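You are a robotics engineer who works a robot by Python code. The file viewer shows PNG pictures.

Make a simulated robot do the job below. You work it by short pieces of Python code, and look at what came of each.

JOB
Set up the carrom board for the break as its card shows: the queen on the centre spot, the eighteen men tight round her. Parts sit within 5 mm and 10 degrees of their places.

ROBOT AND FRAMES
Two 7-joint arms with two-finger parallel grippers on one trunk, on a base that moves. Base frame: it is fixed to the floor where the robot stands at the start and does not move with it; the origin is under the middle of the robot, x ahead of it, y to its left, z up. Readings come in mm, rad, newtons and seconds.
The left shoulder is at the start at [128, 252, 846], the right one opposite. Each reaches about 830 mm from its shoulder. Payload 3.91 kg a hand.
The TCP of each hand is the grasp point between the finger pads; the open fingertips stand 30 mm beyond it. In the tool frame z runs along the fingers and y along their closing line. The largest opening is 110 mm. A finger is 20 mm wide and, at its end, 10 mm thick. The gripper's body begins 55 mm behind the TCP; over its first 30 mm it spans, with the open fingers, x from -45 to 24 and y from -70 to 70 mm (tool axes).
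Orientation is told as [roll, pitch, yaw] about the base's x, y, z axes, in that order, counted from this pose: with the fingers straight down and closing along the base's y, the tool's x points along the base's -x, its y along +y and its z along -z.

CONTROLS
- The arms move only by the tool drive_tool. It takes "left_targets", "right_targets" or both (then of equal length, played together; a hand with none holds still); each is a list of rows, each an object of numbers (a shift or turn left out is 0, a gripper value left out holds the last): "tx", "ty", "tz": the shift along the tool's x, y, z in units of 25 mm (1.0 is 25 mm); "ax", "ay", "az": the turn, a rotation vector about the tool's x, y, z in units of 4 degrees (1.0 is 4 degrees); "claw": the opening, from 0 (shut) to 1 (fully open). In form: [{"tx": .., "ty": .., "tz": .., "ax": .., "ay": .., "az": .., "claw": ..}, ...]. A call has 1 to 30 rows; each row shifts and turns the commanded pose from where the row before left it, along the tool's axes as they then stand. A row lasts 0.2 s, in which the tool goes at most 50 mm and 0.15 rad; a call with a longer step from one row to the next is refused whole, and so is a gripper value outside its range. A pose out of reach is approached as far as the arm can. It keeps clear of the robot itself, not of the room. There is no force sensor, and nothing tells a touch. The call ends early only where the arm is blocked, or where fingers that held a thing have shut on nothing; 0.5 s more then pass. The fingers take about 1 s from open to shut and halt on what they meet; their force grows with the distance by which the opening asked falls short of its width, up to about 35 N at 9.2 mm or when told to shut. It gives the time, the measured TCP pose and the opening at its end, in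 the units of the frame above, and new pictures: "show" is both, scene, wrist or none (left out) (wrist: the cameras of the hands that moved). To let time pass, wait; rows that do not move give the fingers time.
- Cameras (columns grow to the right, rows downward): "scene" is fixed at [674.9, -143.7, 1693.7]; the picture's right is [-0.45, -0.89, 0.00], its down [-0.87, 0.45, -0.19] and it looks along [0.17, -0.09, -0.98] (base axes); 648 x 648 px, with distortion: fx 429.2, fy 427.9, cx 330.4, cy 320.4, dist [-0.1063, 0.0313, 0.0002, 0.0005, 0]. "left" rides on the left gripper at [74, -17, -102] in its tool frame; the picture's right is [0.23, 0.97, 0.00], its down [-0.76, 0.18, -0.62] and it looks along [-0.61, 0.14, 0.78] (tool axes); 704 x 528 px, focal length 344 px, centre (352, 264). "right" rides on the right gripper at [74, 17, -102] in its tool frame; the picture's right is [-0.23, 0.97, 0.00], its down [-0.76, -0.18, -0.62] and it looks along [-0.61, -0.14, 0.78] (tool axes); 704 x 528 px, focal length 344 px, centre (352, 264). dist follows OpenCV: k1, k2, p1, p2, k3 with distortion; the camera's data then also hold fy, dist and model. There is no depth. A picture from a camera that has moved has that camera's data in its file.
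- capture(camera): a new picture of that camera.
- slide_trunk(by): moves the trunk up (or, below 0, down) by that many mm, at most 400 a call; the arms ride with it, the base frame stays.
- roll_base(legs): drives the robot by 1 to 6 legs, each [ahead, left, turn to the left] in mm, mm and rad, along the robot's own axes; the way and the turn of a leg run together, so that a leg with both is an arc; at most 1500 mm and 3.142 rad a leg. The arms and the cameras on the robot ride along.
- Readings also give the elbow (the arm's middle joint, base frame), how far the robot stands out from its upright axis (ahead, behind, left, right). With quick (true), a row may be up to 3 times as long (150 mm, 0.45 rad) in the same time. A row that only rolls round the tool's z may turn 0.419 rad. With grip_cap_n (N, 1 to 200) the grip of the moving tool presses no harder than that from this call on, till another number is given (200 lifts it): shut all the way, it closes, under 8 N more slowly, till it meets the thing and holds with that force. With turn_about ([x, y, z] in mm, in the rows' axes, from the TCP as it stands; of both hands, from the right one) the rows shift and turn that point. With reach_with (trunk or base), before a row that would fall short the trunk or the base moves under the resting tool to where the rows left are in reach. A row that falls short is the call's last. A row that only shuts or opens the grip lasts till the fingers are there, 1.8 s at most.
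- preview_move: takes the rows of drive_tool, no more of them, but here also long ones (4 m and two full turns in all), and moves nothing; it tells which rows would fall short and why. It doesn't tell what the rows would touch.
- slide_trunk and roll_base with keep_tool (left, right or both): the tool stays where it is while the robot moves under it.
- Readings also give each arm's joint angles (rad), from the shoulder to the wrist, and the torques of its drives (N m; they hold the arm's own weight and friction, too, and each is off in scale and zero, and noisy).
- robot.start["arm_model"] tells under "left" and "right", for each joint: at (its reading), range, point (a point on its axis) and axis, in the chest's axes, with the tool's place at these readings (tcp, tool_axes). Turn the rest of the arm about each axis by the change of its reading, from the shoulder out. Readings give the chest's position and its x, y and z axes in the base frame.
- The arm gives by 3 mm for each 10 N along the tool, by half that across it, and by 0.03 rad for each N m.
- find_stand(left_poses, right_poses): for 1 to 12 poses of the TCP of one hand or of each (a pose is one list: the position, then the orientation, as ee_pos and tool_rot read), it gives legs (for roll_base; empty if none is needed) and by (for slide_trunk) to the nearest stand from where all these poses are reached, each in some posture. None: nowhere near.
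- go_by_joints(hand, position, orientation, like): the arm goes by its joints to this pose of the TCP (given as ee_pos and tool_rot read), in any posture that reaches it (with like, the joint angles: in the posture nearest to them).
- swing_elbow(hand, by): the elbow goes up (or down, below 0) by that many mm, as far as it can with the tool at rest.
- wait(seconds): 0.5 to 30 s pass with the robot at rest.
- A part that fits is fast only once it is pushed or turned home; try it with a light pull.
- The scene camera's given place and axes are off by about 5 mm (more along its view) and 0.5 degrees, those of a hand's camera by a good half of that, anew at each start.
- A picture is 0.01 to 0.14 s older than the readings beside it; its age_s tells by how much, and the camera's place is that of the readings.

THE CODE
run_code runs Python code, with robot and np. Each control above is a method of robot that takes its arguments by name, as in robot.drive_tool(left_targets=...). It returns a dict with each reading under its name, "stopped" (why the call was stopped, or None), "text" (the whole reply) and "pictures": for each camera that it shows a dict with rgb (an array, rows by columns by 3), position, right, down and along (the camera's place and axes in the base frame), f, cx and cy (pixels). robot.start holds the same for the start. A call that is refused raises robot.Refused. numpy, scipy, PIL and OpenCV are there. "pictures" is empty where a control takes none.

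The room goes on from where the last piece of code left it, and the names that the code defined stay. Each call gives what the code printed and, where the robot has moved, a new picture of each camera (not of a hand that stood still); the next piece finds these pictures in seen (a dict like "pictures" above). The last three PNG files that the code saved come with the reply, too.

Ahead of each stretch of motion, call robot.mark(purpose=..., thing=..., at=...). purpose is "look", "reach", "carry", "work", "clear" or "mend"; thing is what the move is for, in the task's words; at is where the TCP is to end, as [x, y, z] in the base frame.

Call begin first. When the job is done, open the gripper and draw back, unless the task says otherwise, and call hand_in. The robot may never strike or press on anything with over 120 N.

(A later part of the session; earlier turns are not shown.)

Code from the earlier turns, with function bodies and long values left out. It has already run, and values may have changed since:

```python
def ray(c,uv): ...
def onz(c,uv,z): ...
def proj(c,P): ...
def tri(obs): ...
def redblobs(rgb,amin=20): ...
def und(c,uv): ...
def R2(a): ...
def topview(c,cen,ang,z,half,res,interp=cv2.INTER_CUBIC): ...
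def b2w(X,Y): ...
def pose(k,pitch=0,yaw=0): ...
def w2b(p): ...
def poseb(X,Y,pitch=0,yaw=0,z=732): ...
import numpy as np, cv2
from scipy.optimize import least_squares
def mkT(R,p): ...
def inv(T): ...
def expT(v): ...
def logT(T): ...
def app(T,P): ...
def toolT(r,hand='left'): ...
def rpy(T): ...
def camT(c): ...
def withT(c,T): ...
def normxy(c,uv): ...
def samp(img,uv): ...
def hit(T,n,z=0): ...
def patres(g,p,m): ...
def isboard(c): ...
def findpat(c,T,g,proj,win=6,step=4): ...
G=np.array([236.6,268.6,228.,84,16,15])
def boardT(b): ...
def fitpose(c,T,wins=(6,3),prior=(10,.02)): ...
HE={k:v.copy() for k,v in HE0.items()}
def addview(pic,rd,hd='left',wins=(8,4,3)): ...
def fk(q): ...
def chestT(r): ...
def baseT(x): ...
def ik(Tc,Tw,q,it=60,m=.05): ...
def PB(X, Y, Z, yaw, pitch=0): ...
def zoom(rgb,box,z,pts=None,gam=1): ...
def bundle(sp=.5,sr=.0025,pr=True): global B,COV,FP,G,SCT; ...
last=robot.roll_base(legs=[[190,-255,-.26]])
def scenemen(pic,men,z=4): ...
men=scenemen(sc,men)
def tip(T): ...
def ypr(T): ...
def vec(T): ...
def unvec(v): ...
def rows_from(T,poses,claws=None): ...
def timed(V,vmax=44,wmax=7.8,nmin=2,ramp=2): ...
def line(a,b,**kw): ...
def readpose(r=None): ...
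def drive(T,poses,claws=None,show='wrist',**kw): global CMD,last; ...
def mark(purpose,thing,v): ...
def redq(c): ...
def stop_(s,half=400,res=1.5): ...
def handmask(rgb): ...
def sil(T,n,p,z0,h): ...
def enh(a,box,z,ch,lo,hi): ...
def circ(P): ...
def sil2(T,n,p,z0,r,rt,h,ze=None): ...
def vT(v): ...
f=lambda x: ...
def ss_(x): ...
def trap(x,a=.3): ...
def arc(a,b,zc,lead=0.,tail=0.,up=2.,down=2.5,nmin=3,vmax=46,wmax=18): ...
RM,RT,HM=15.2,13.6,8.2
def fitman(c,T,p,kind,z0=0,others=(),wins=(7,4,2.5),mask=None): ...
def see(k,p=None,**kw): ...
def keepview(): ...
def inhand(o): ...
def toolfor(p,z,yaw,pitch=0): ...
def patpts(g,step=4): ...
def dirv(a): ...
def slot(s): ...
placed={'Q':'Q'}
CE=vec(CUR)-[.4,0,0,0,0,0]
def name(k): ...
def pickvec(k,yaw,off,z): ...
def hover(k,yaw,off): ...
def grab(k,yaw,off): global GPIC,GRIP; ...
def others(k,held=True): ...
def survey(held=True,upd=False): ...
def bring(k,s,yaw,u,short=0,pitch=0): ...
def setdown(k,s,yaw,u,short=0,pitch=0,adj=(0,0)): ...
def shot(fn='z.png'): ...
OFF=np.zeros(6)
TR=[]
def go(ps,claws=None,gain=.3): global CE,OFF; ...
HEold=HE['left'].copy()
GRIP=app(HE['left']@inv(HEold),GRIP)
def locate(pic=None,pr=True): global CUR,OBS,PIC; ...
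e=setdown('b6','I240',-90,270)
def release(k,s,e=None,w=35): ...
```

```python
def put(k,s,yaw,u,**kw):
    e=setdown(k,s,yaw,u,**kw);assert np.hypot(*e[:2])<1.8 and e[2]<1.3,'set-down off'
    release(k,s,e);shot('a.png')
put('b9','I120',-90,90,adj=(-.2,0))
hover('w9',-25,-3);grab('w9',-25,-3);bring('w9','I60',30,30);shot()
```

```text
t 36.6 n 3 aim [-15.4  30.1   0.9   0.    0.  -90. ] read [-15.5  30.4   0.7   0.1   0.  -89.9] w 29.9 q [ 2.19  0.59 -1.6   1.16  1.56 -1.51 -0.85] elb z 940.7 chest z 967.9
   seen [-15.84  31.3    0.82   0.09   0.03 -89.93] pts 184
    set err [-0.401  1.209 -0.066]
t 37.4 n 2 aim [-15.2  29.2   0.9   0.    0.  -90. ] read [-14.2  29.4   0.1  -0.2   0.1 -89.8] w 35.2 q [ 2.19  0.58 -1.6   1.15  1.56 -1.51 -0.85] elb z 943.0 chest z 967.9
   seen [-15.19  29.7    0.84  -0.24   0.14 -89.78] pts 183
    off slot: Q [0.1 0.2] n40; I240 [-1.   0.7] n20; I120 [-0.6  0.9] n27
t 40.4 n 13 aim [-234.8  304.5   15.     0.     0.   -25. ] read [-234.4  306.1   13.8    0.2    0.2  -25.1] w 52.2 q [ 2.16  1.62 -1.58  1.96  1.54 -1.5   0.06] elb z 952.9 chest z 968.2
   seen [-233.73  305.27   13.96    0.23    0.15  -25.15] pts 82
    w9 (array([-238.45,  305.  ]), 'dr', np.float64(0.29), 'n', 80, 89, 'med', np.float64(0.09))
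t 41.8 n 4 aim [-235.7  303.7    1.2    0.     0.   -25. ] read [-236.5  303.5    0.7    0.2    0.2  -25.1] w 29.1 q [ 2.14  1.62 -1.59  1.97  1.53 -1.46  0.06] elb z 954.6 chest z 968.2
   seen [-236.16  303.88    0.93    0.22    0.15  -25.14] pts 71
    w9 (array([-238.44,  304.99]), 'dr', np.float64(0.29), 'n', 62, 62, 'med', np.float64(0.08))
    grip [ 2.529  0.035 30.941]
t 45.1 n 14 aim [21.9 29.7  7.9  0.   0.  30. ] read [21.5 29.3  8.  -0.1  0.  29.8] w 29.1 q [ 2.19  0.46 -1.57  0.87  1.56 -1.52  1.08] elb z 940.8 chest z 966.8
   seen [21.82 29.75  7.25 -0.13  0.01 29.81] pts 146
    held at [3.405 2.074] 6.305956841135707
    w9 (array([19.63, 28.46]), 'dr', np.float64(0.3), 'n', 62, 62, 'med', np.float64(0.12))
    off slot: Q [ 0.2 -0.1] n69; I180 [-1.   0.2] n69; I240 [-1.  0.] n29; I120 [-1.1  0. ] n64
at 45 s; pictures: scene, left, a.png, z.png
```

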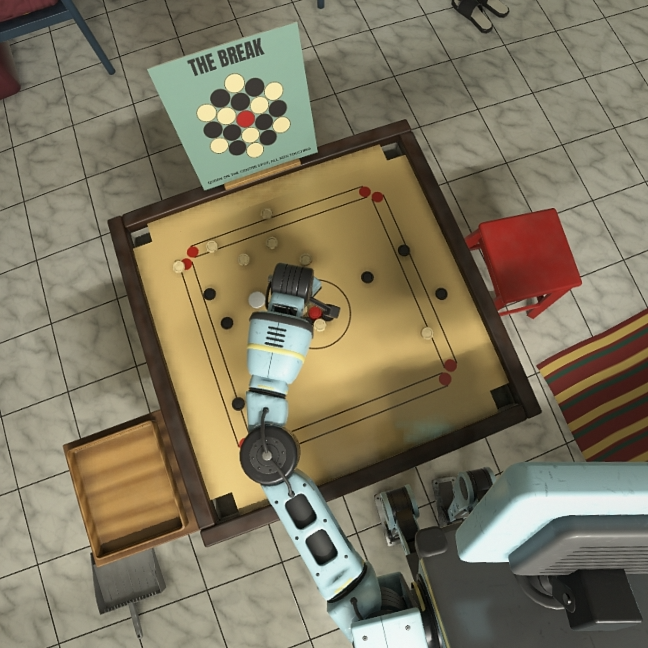

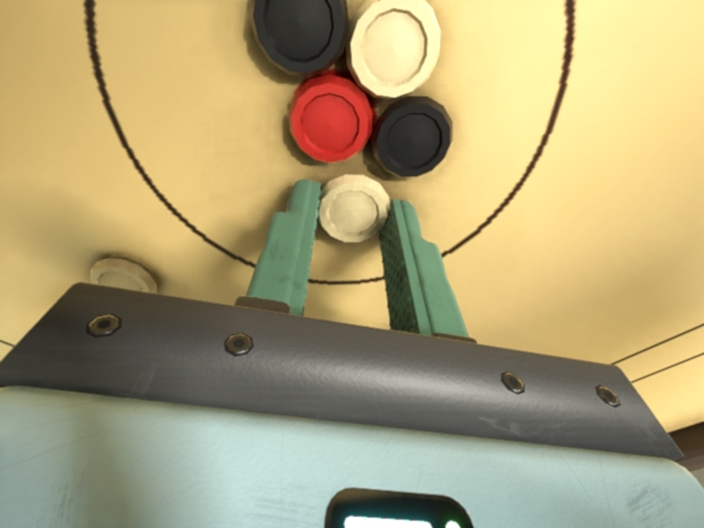

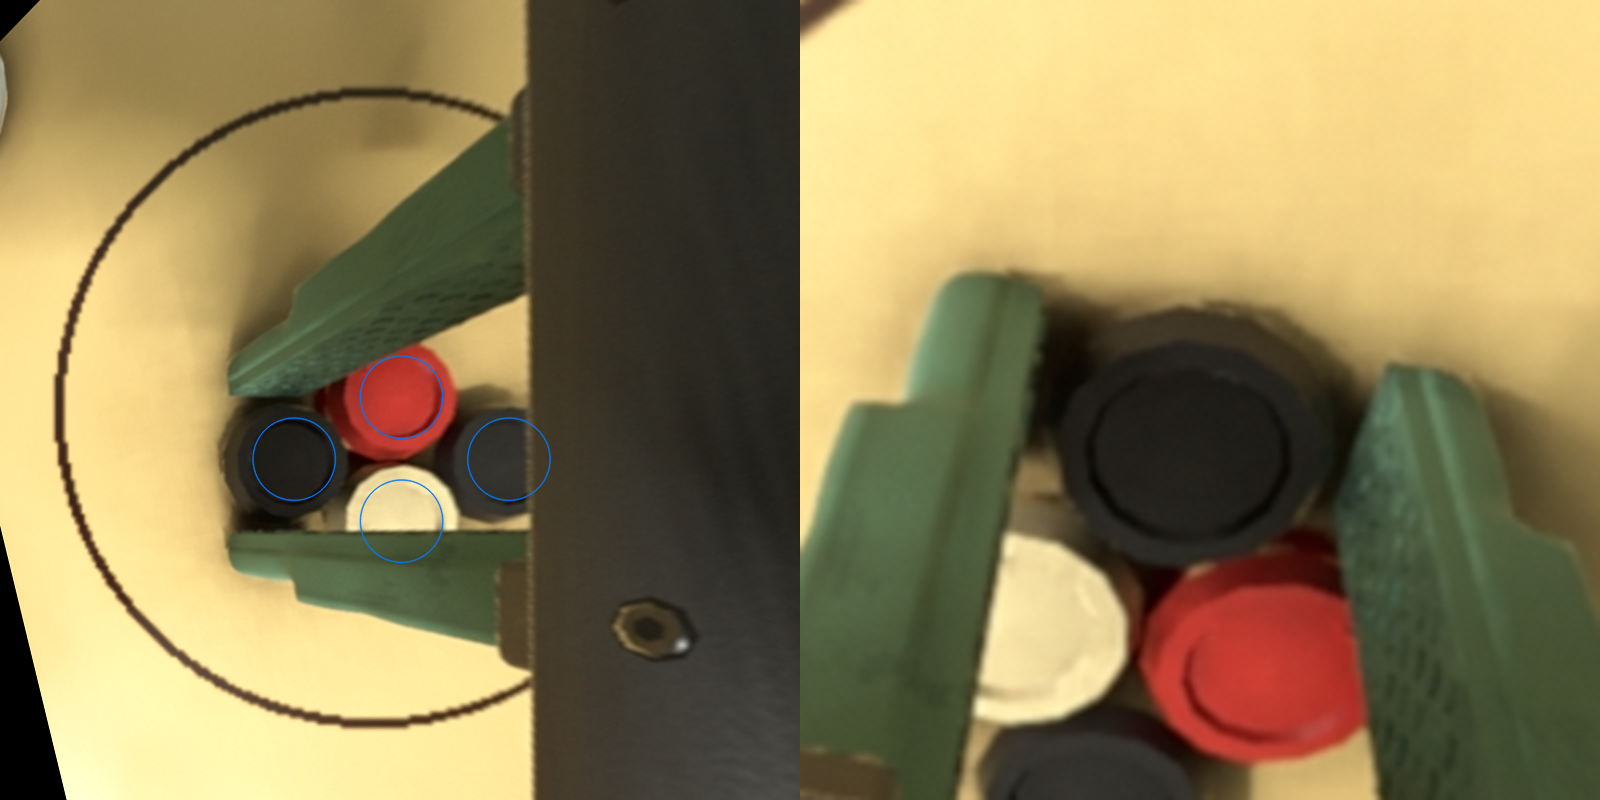

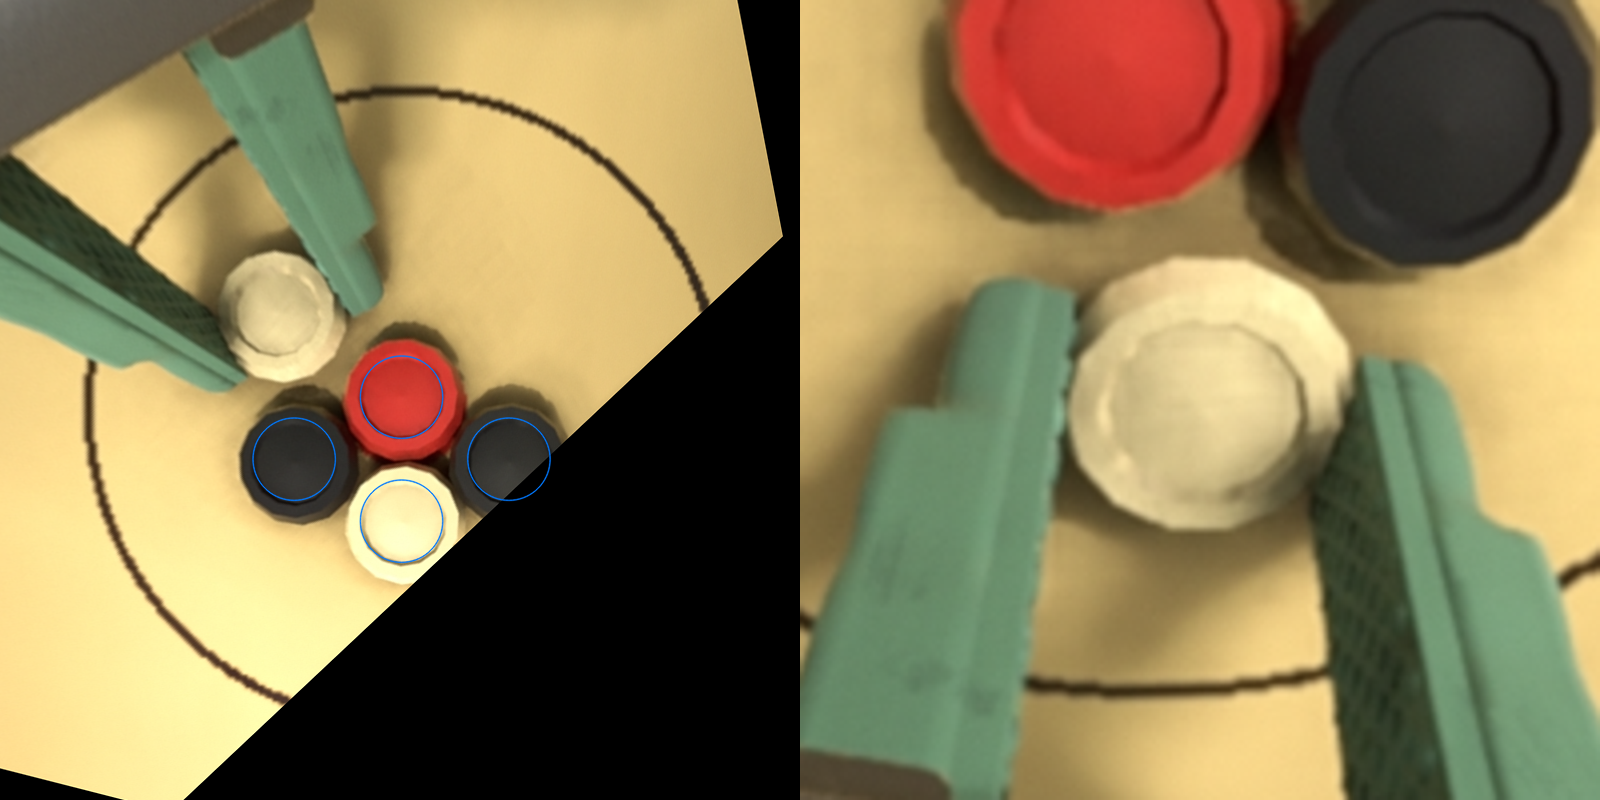

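```python
for j,o in survey().items():
    if o['n']>25: men[j]=o['p']
L0=np.array([.1,-.35])
put('w9','I60',30,30,adj=(-.2,0))
hover('b8',30,3);grab('b8',30,3);bring('b8','E210',30,210);shot()
```

```text
off slot: Q [ 0.2 -0.1] n69; I180 [-1.   0.2] n69; I240 [-1.  0.] n29; I120 [-1.1  0. ] n64
t 45.9 n 3 aim [17.6 27.7  0.9  0.   0.  30. ] read [16.9 28.4  1.3 -0.1  0.  30.3] w 29.1 q [ 2.19  0.47 -1.61  0.9   1.58 -1.5   1.11] elb z 940.7 chest z 968.4
   seen [18.23 27.8   1.13  0.01 -0.05 30.33] pts 156
    set err [0.634 0.053 0.191]
t 46.5 n 1 aim [17.8 27.8  1.   0.  -0.  30.1] read [17.9 27.7  0.7 -0.1  0.  30.3] w 35.0 q [ 2.19  0.47 -1.61  0.9   1.58 -1.5   1.11] elb z 940.7 chest z 968.4
   seen [17.37 27.15  1.06  0.04 -0.   30.32] pts 157
    off slot: Q [ 1.  -0.1] n66; I180 [-0.2 -0.4] n72; I240 [-0.4 -0.1] n50; I120 [-0.3 -0. ] n63; I60 [-0.1  0.2] n62
t 48.8 n 9 aim [-187.3  159.3   15.     0.     0.    30. ] read [-186.8  160.    15.7    0.2    0.    29.7] w 51.7 q [ 2.22  1.25 -1.62  1.99  1.54 -1.52  1.41] elb z 954.6 chest z 969.1
   seen [-186.85  160.03   15.7     0.16   -0.04   29.73] pts 118
    b8 (array([-184.7 ,  160.39]), 'dr', np.float64(0.02), 'n', 84, 90, 'med', np.float64(0.1))
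t 50.1 n 4 aim [-187.3  158.9    1.2    0.     0.    30. ] read [-187.4  158.6    1.1    0.2    0.1   30. ] w 30.1 q [ 2.19  1.25 -1.63  1.99  1.52 -1.49  1.42] elb z 949.8 chest z 969.1
   seen [-187.04  158.72    0.87    0.24    0.03   30.01] pts 120
    b8 (array([-184.47,  160.32]), 'dr', np.float64(-0.02), 'n', 65, 66, 'med', np.float64(0.12))
    grip [-3.028  0.097 30.867]
t 52.7 n 10 aim [-52.4 -30.8   7.9   0.    0.   30. ] read [-52.3 -31.1   7.8   0.2   0.1  29.9] w 30.1 q [ 2.21  0.54 -1.61  1.31  1.56 -1.52  1.45] elb z 947.1 chest z 967.9
   seen [-52.88 -31.05   7.8    0.24   0.03  29.9 ] pts 152
    held at [-3.906 -2.256] 6.927408076698207
    b8 (array([-50.31, -29.44]), 'dr', np.float64(-0.03), 'n', 40, 41, 'med', np.float64(0.13))
    off slot:
at 53 s; pictures: scene, left, a.png, z.png
```

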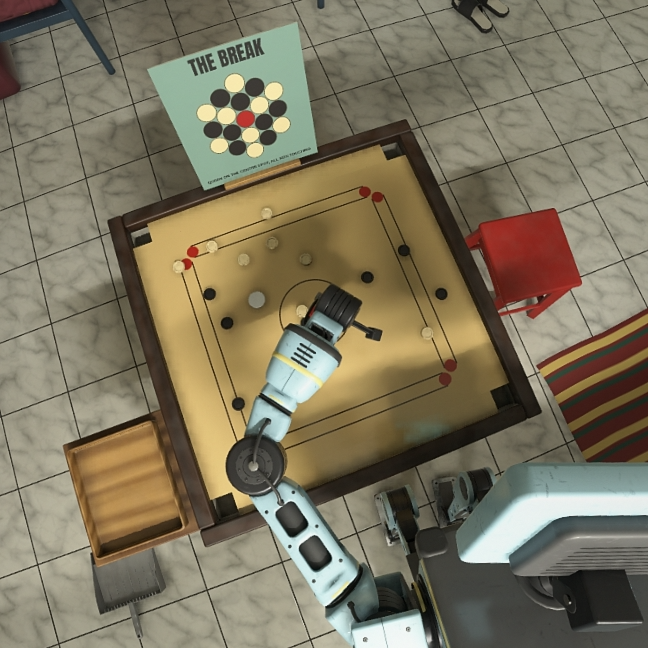

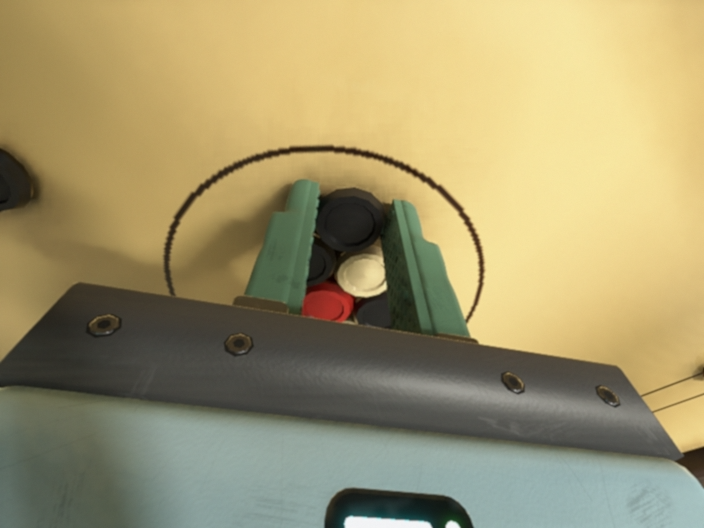

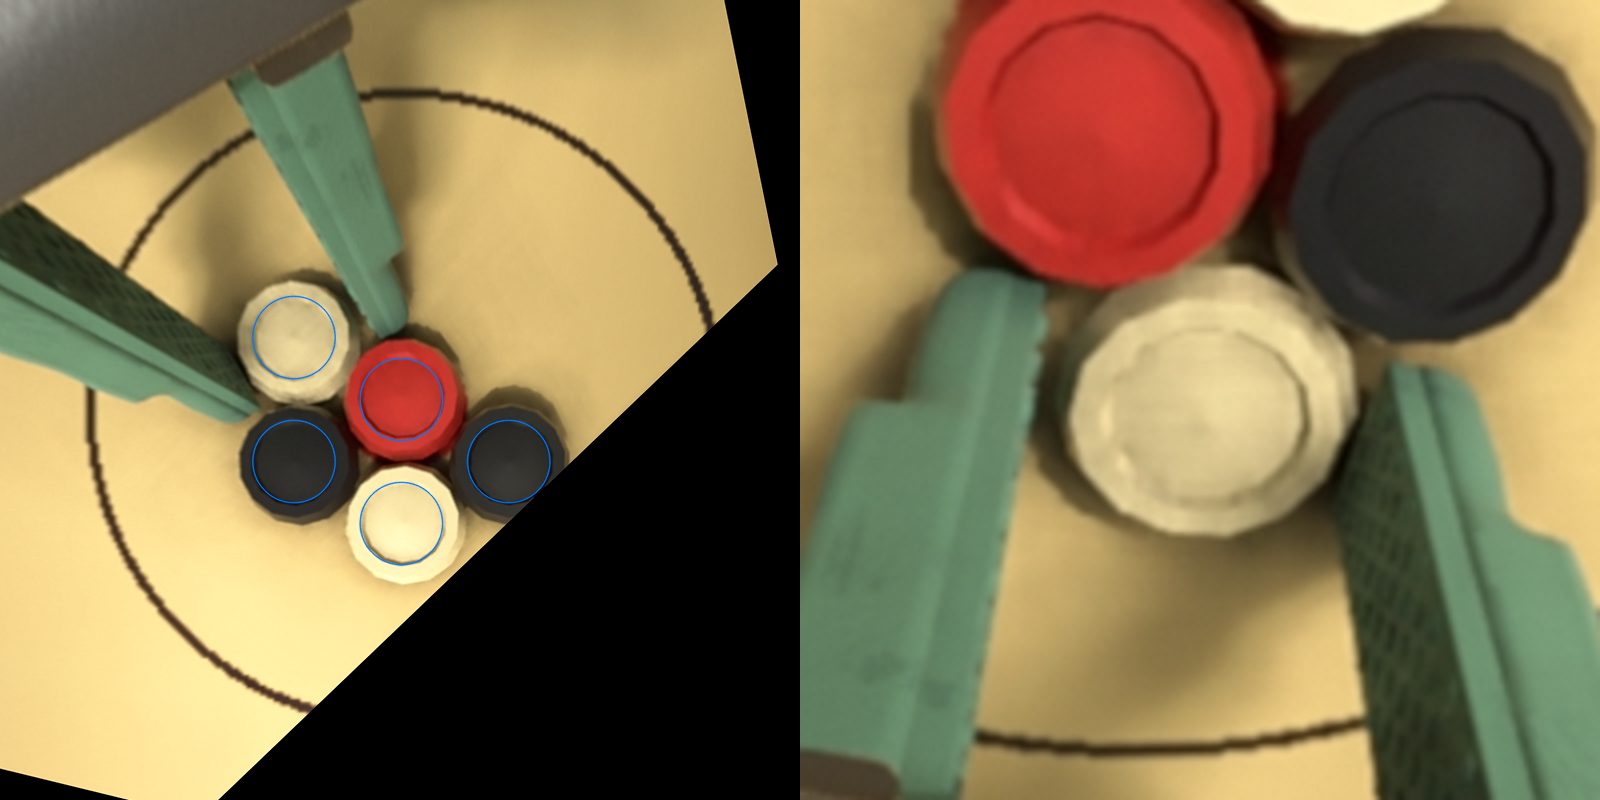

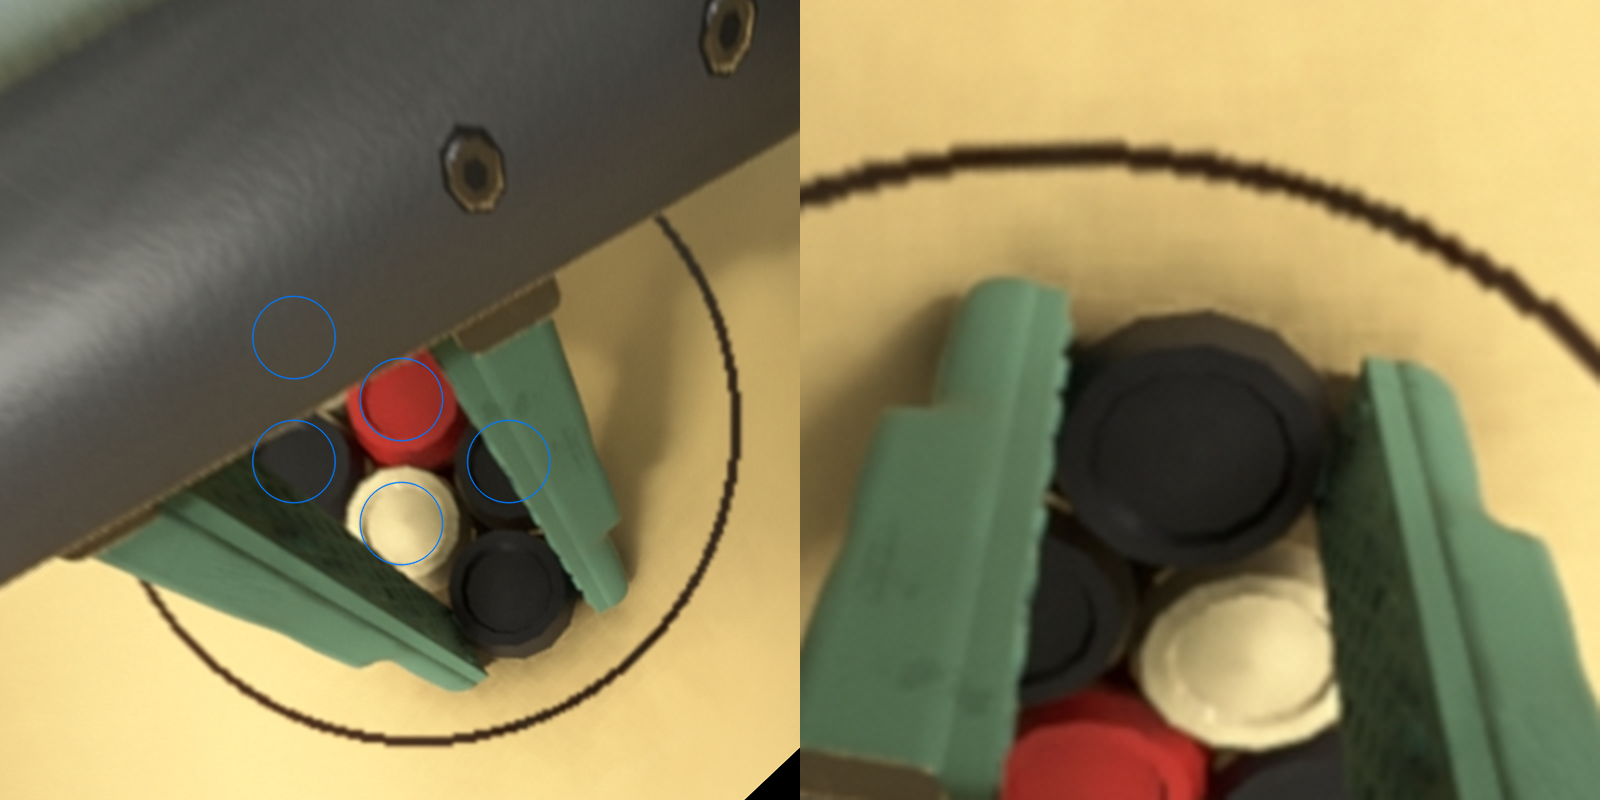

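```python
put('b8','E210',30,210,adj=(-.2,0))
hover('b7',0,3);grab('b7',0,3);bring('b7','E150',-30,150);shot()
```

```text
t 53.7 n 3 aim [-49.2 -28.8   0.9   0.    0.   30. ] read [-49.6 -28.9   1.6   0.2   0.1  29.9] w 30.1 q [ 2.19  0.54 -1.61  1.3   1.55 -1.5   1.43] elb z 941.5 chest z 967.9
   seen [-48.99 -28.28   0.98   0.23   0.04  29.89] pts 131
    set err [0.185 0.51  0.109]
t 54.2 n 1 aim [-49.1 -28.6   0.9   0.1   0.   30. ] read [-49.7 -29.2   1.9  -0.1   0.5  30. ] w 34.8 q [ 2.19  0.54 -1.61  1.29  1.56 -1.5   1.43] elb z 941.5 chest z 967.9
   seen [-49.22 -28.92   1.45  -0.09   0.43  30.06] pts 146
    off slot: E210 [-0.7 -0.3] n37
t 56.6 n 10 aim [-140.5  239.2   15.     0.     0.     0. ] read [-141.4  239.8   12.9   -0.2   -0.2    0.1] w 52.0 q [ 2.2   1.29 -1.6   1.73  1.56 -1.51  0.59] elb z 951.3 chest z 968.1
   seen [-141.38  238.94   13.81   -0.23   -0.17    0.08] pts 47
    b7 (array([-137.54,  239.08]), 'dr', np.float64(-0.02), 'n', 87, 89, 'med', np.float64(0.11))
t 58.1 n 4 aim [-140.5  239.1    1.2    0.     0.     0. ] read [-142.   238.     1.1   -0.1    0.3    0. ] w 29.4 q [ 2.17  1.28 -1.6   1.72  1.54 -1.49  0.59] elb z 944.6 chest z 968.1
   seen [-141.13  238.75    0.79   -0.08    0.29    0.04] pts 70
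    b7 (array([-137.29,  238.9 ]), 'dr', np.float64(0.01), 'n', 62, 64, 'med', np.float64(0.12))
    grip [-3.84   0.151 30.771]
t 60.6 n 10 aim [-53.3  30.3   7.8   0.    0.  -30. ] read [-52.5  30.9   7.8  -0.2  -0.1 -29.9] w 29.4 q [ 2.2   0.69 -1.6   1.38  1.56 -1.51  0.32] elb z 944.0 chest z 969.7
   seen [-53.    29.56   7.86  -0.12  -0.15 -29.91] pts 141
    held at [-3.193  1.276] 7.101552123533093
    b7 (array([-49.42,  27.99]), 'dr', np.float64(-0.02), 'n', 37, 44, 'med', np.float64(0.18))
    off slot: E210 [-0.4 -0.3] n62
at 61 s; pictures: scene, left, a.png, z.png
```

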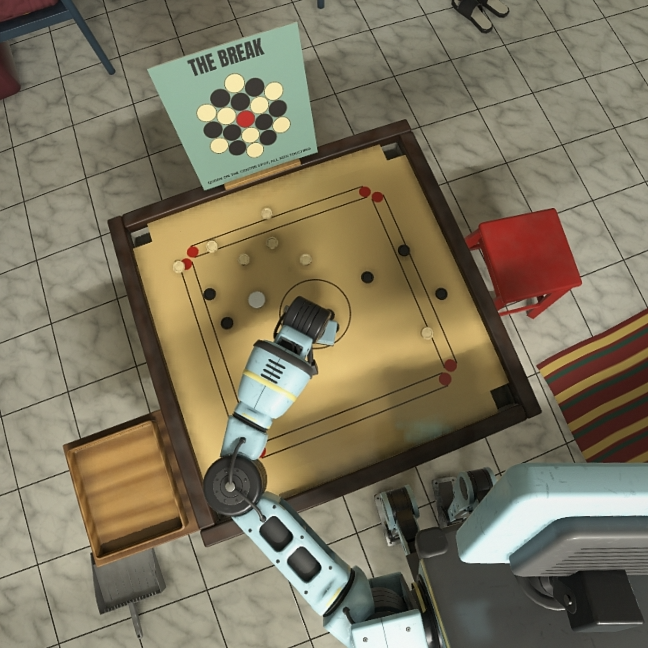

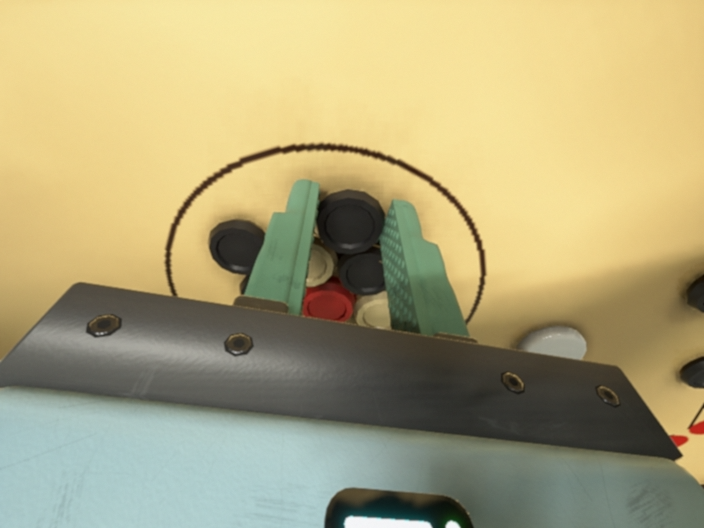

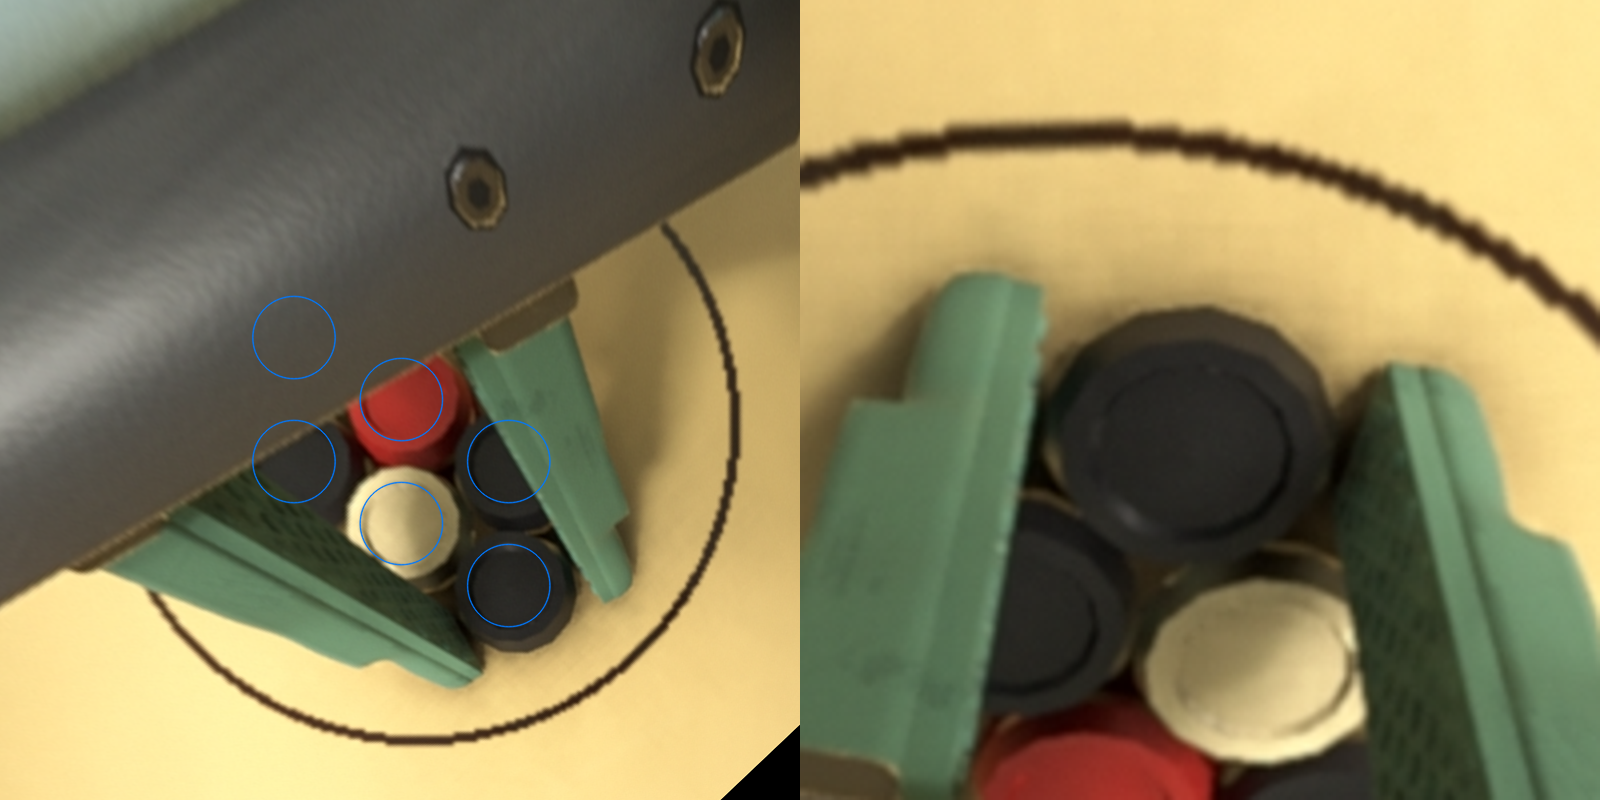

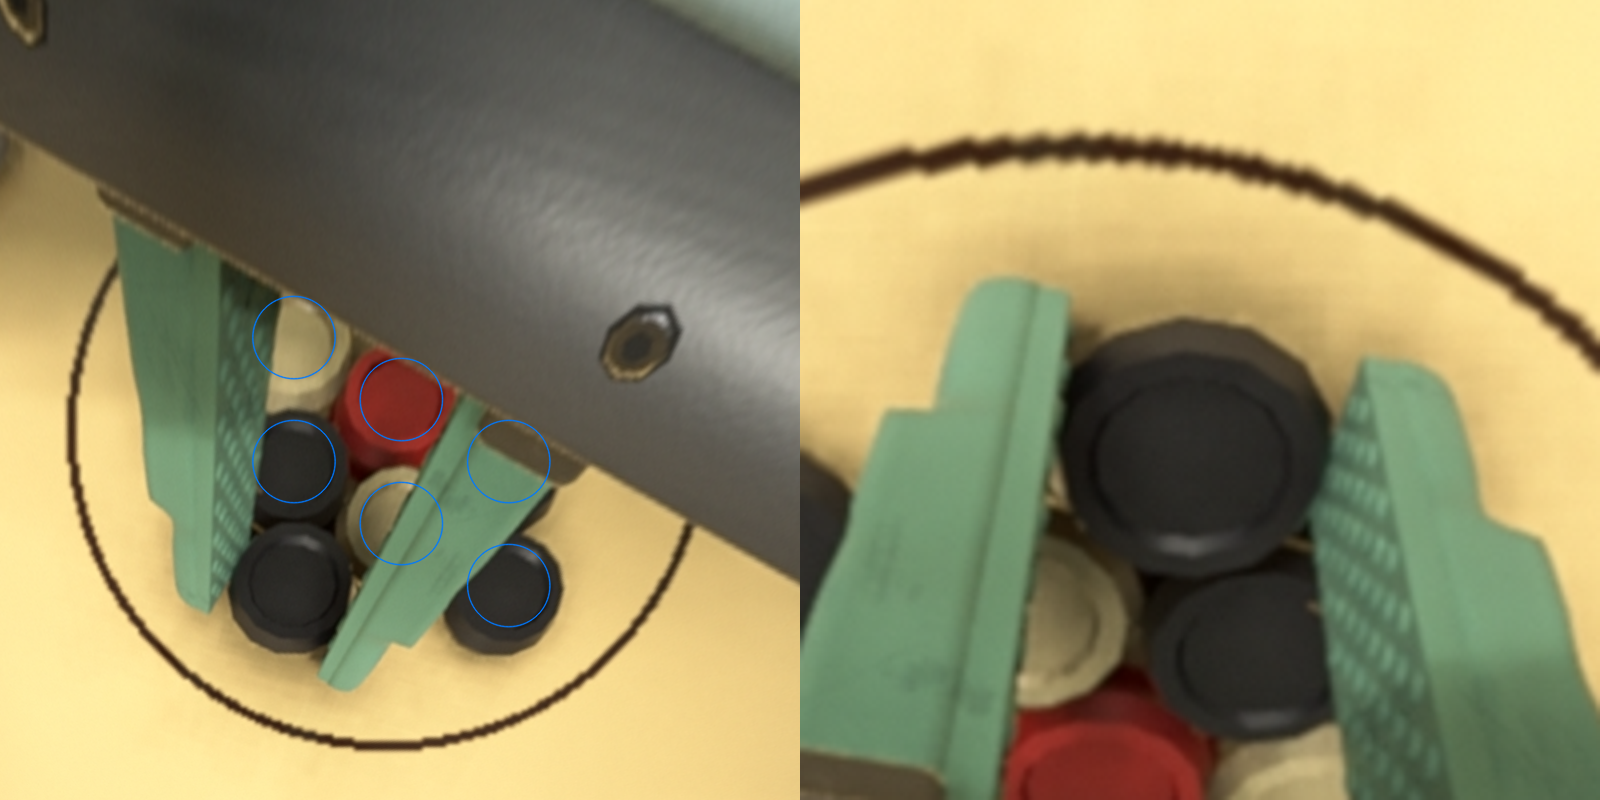

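```python
put('b7','E150',-30,150)
hover('w8',-15,4);grab('w8',-15,4)
SH=10-abs(GRIP[0])+2.2;print('short',SH)
def bring(k,s,yaw,u,short=0,pitch=0,out=4):
    mark('carry',name(k),toolfor(slot(s)+short*dirv(u),0,yaw,pitch))
    ps=arc(CE,toolfor(slot(s)+(short+out)*dirv(u),7,yaw,pitch),26+(CE[2]-1.2),lead=.8,tail=1.2,down=3,nmin=6)
    go(ps);keepview();p=app(CUR,GRIP);print('    held at',p[:2]-slot(s),p[2])
    o=see(k,p[:2],z0=p[2],wins=(4,2.5));assert o and np.linalg.norm(o['p']-p[:2])<1.2 and 28<last['left_width']<32,'slipped?'
    survey()
bring('w8','C180',0,180,short=SH,out=2);shot()
```

```text
t 61.3 n 3 aim [-49.8  28.3   0.8   0.    0.  -30. ] read [-49.5  29.4   1.3  -0.3  -0.1 -29.9] w 29.4 q [ 2.19  0.68 -1.61  1.36  1.55 -1.5   0.31] elb z 942.8 chest z 969.7
   seen [-50.7   29.82   1.56  -0.13  -0.18 -29.87] pts 137
    set err [-0.892  1.543  0.805]
t 61.9 n 2 aim [-49.2  27.2   1.   -0.   -0.1 -30. ] read [-49.1  27.6   1.   -0.2  -0.1 -29.9] w 34.5 q [ 2.19  0.67 -1.61  1.35  1.55 -1.5   0.31] elb z 943.4 chest z 969.7
   seen [-48.86  27.69   1.04  -0.14  -0.14 -29.88] pts 132
    off slot: I180 [ 0.3 -0.5] n20; E210 [-0.5 -0.4] n56; E150 [ 0.5 -0. ] n61
t 64.4 n 10 aim [-142.1 -230.4   15.     0.     0.   -15. ] read [-142.7 -230.4   13.9   -0.     0.1  -14.9] w 52.2 q [ 2.21  0.13 -1.61  1.29  1.56 -1.53  1.06] elb z 947.1 chest z 969.7
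   seen [-142.61 -230.48   14.15    0.05    0.09  -14.89] pts 118
    w8 (array([-138.96, -231.25]), 'dr', np.float64(0.19), 'n', 79, 84, 'med', np.float64(0.11))
t 65.7 n 4 aim [-142.8 -230.2    1.2    0.     0.   -15. ] read [-142.1 -229.9    1.4    0.1    0.2  -14.8] w 29.7 q [ 2.19  0.13 -1.61  1.3   1.54 -1.51  1.06] elb z 938.2 chest z 969.7
   seen [-142.98 -229.86    1.24    0.11    0.17  -14.87] pts 91
    w8 (array([-138.86, -230.92]), 'dr', np.float64(0.22), 'n', 68, 68, 'med', np.float64(0.12))
    grip [-4.26   0.026 31.224]
short 7.939516169442013
t 68.2 n 10 aim [-76.1  -0.4   8.2   0.    0.    0. ] read [-75.9   0.3   8.4   0.1   0.1  -0.1] w 29.7 q [ 2.2   0.67 -1.61  1.48  1.55 -1.51  0.96] elb z 943.7 chest z 969.1
   seen [-75.14   0.22   8.84   0.2    0.01  -0.08] pts 124
    held at [-8.982  0.592] 7.615210547592348
    w8 (array([-70.81,   0.29]), 'dr', np.float64(0.38), 'n', 67, 67, 'med', np.float64(0.09))
    off slot: I180 [ 0.7 -0.2] n37; E210 [-0.6 -0.2] n17
at 68 s; pictures: scene, left, a.png, z.png
```

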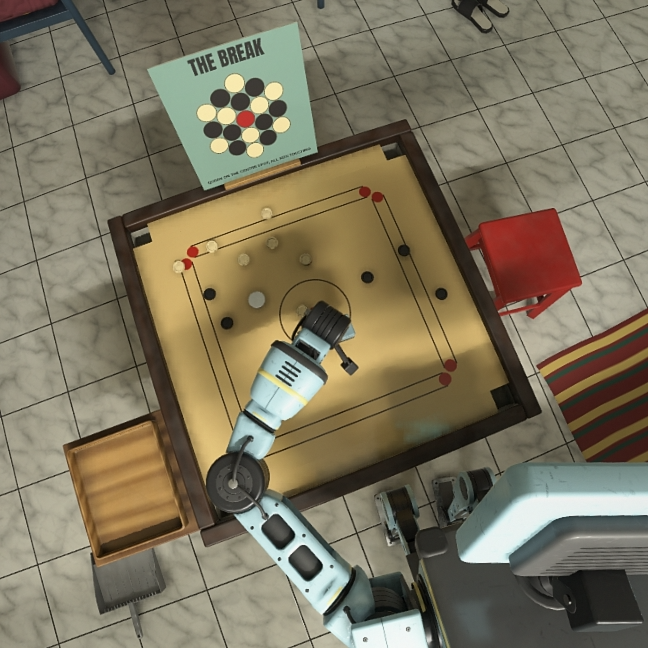

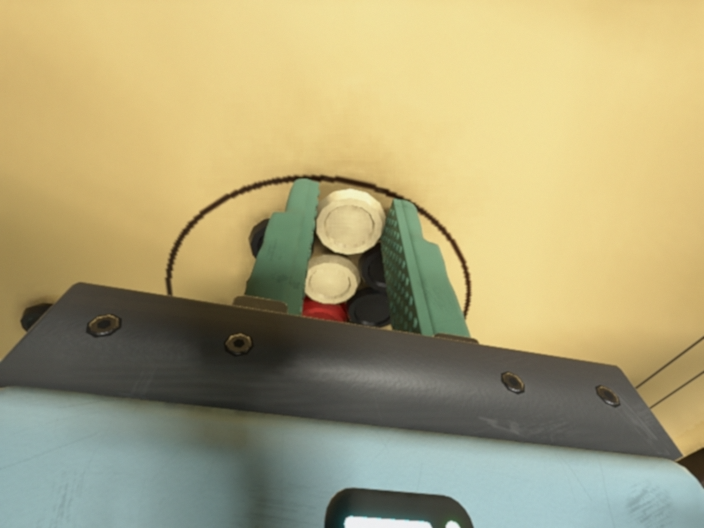

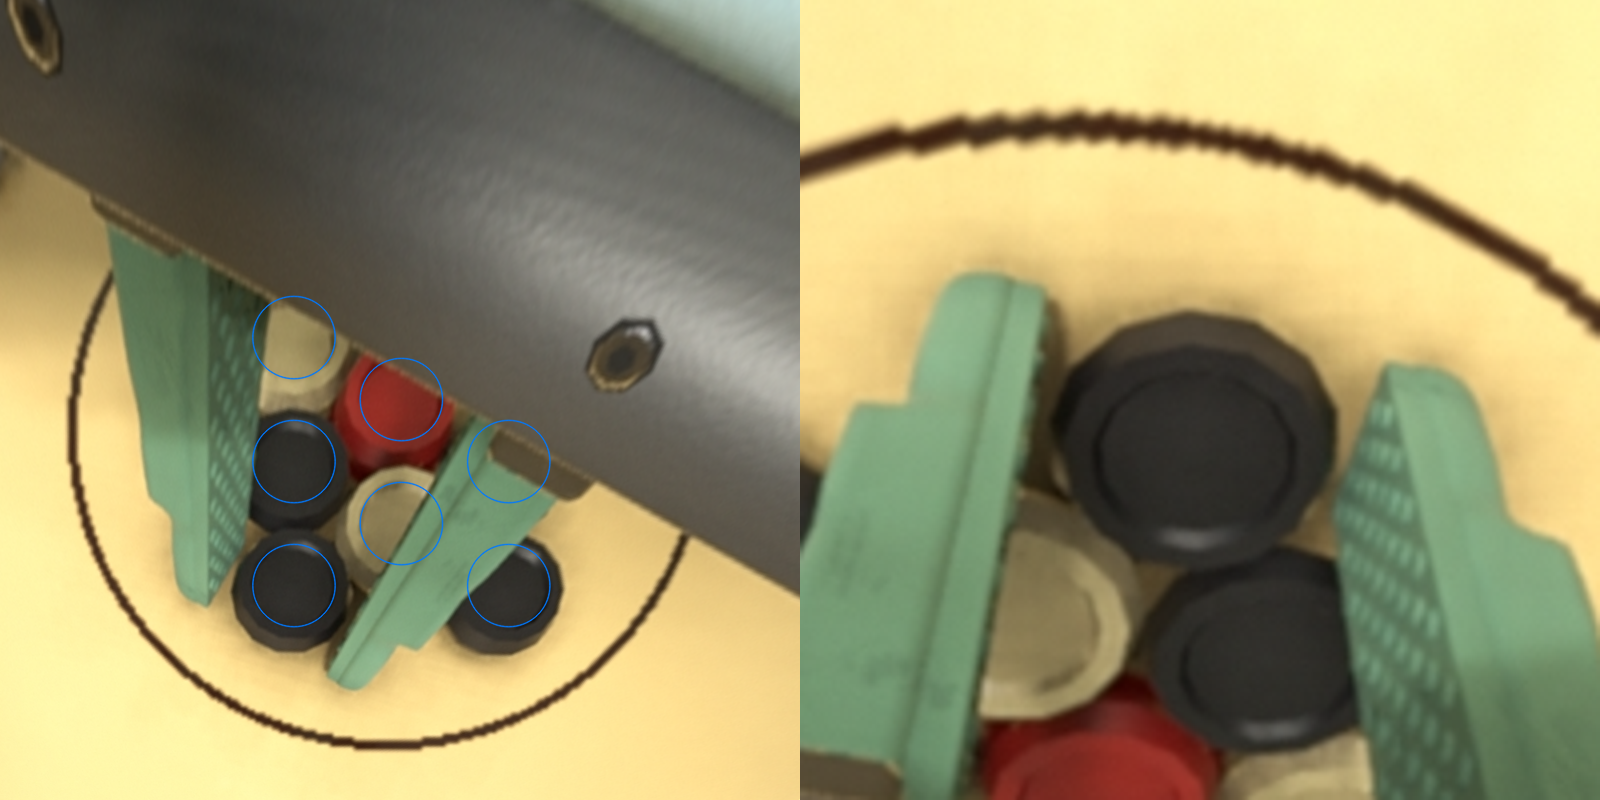

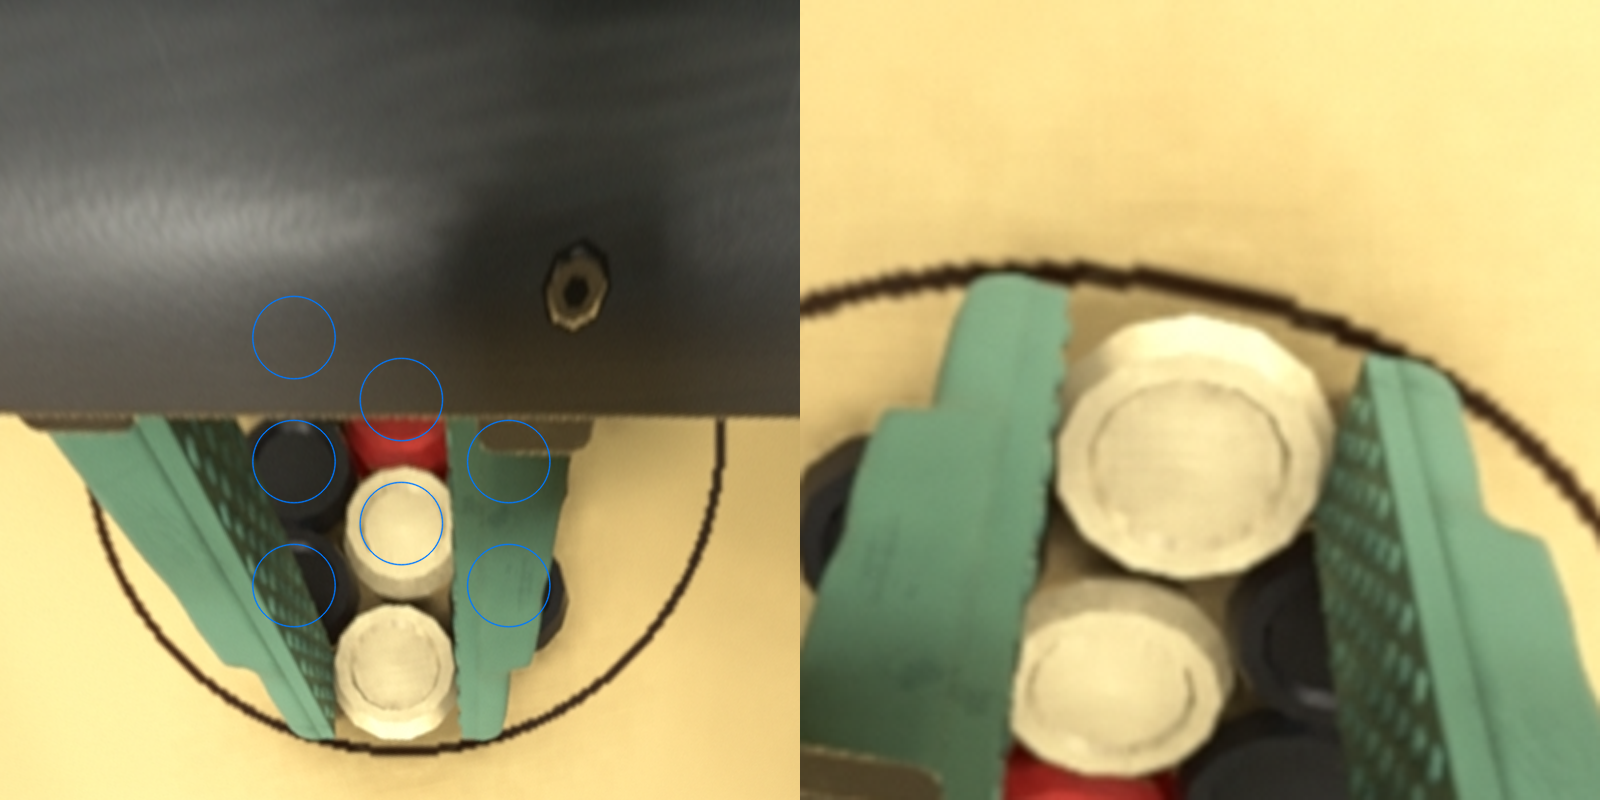

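```python
PD=22.3;GAP=18
def behind(k,s,u):
    """let go and bring the narrowed fingertips behind the man"""
    a=CE.copy();b=a.copy();al=(men[k]-slot(s))@dirv(u);b[:2]=slot(s)+(al+PD+2.5)*dirv(u);b[2]=a[2]+.5
    mark('work',name(k),np.r_[slot(s)+PD*dirv(u),b[2:]])
    go([unvec(a)]+[unvec(a+(b-a)*f) for f in(.35,.8,1)],[35,None,27,GAP]);placed[k]=s
    o=see(k,others=others(k,False),wins=(4,2.5));men[k]=o['p'];print('    man off slot',o['p']-slot(s))
def push(k,s,u,rest=0,adj=(0,0)):
    a=CE.copy();b=a.copy();b[:2]=slot(s)+(PD+rest)*dirv(u)+adj
    fs=(.35,.68,.9,1) if np.linalg.norm(b-a)>5 else (.7,1)
    go([unvec(a+(b-a)*f) for f in fs]);p=vec(CUR)[:2]-PD*dirv(u)
    o=see(k,p,others=others(k,False),wins=(5,2.5));men[k]=o['p'];print('    man off slot',o['p']-slot(s),'ahead of tips',(vec(CUR)[:2]-o['p'])@dirv(u));survey(False)
    return o['p']-slot(s)
e=setdown('w8','C180',0,180,short=8.4);assert np.hypot(*e[:2])<2 and e[2]<1.3
behind('w8','C180',180);shot('a.png')
push('w8','C180',180,rest=.2);shot()
```

```text
t 69.0 n 3 aim [-74.6  -0.4   1.2   0.    0.    0. ] read [-73.8  -0.7   1.    0.1   0.1  -0.1] w 29.7 q [ 2.19  0.66 -1.61  1.46  1.54 -1.5   0.95] elb z 942.9 chest z 969.2
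   seen [-73.81  -0.34   1.34   0.14   0.05  -0.07] pts 116
    set err [0.745 0.029 0.115]
t 70.6 n 4 aim [-94.4  -0.3   1.8   0.    0.   -0. ] read [-94.7  -1.9   1.4   0.1  -0.1  -0.2] w 28.6 q [ 2.19  0.7  -1.6   1.57  1.53 -1.51  1.02] elb z 944.3 chest z 969.1
   seen [-93.48  -1.01   1.4    0.12  -0.08  -0.17] pts 61
    w8 (array([-68.55,  -1.48]), 'dr', np.float64(0.47), 'n', 17, 33, 'med', np.float64(0.4))
    man off slot [-6.65  -1.128]
t 71.7 n 4 aim [-84.4  -0.3   1.7   0.1  -0.   -0.1] read [-83.9  -0.7   1.8   0.1  -0.1  -0.2] w 28.6 q [ 2.2   0.68 -1.63  1.52  1.55 -1.49  0.98] elb z 942.9 chest z 969.3
   seen [-84.26  -0.63   1.41   0.11  -0.05  -0.19] pts 74
    w8 (array([-63.32,   0.53]), 'dr', np.float64(-0.03), 'n', 15, 24, 'med', np.float64(0.36))
    man off slot [-1.417  0.884] ahead of tips 20.938860695869643
    off slot: C180 [-1.4  1. ] n20
at 72 s; pictures: scene, left, a.png, z.png
```

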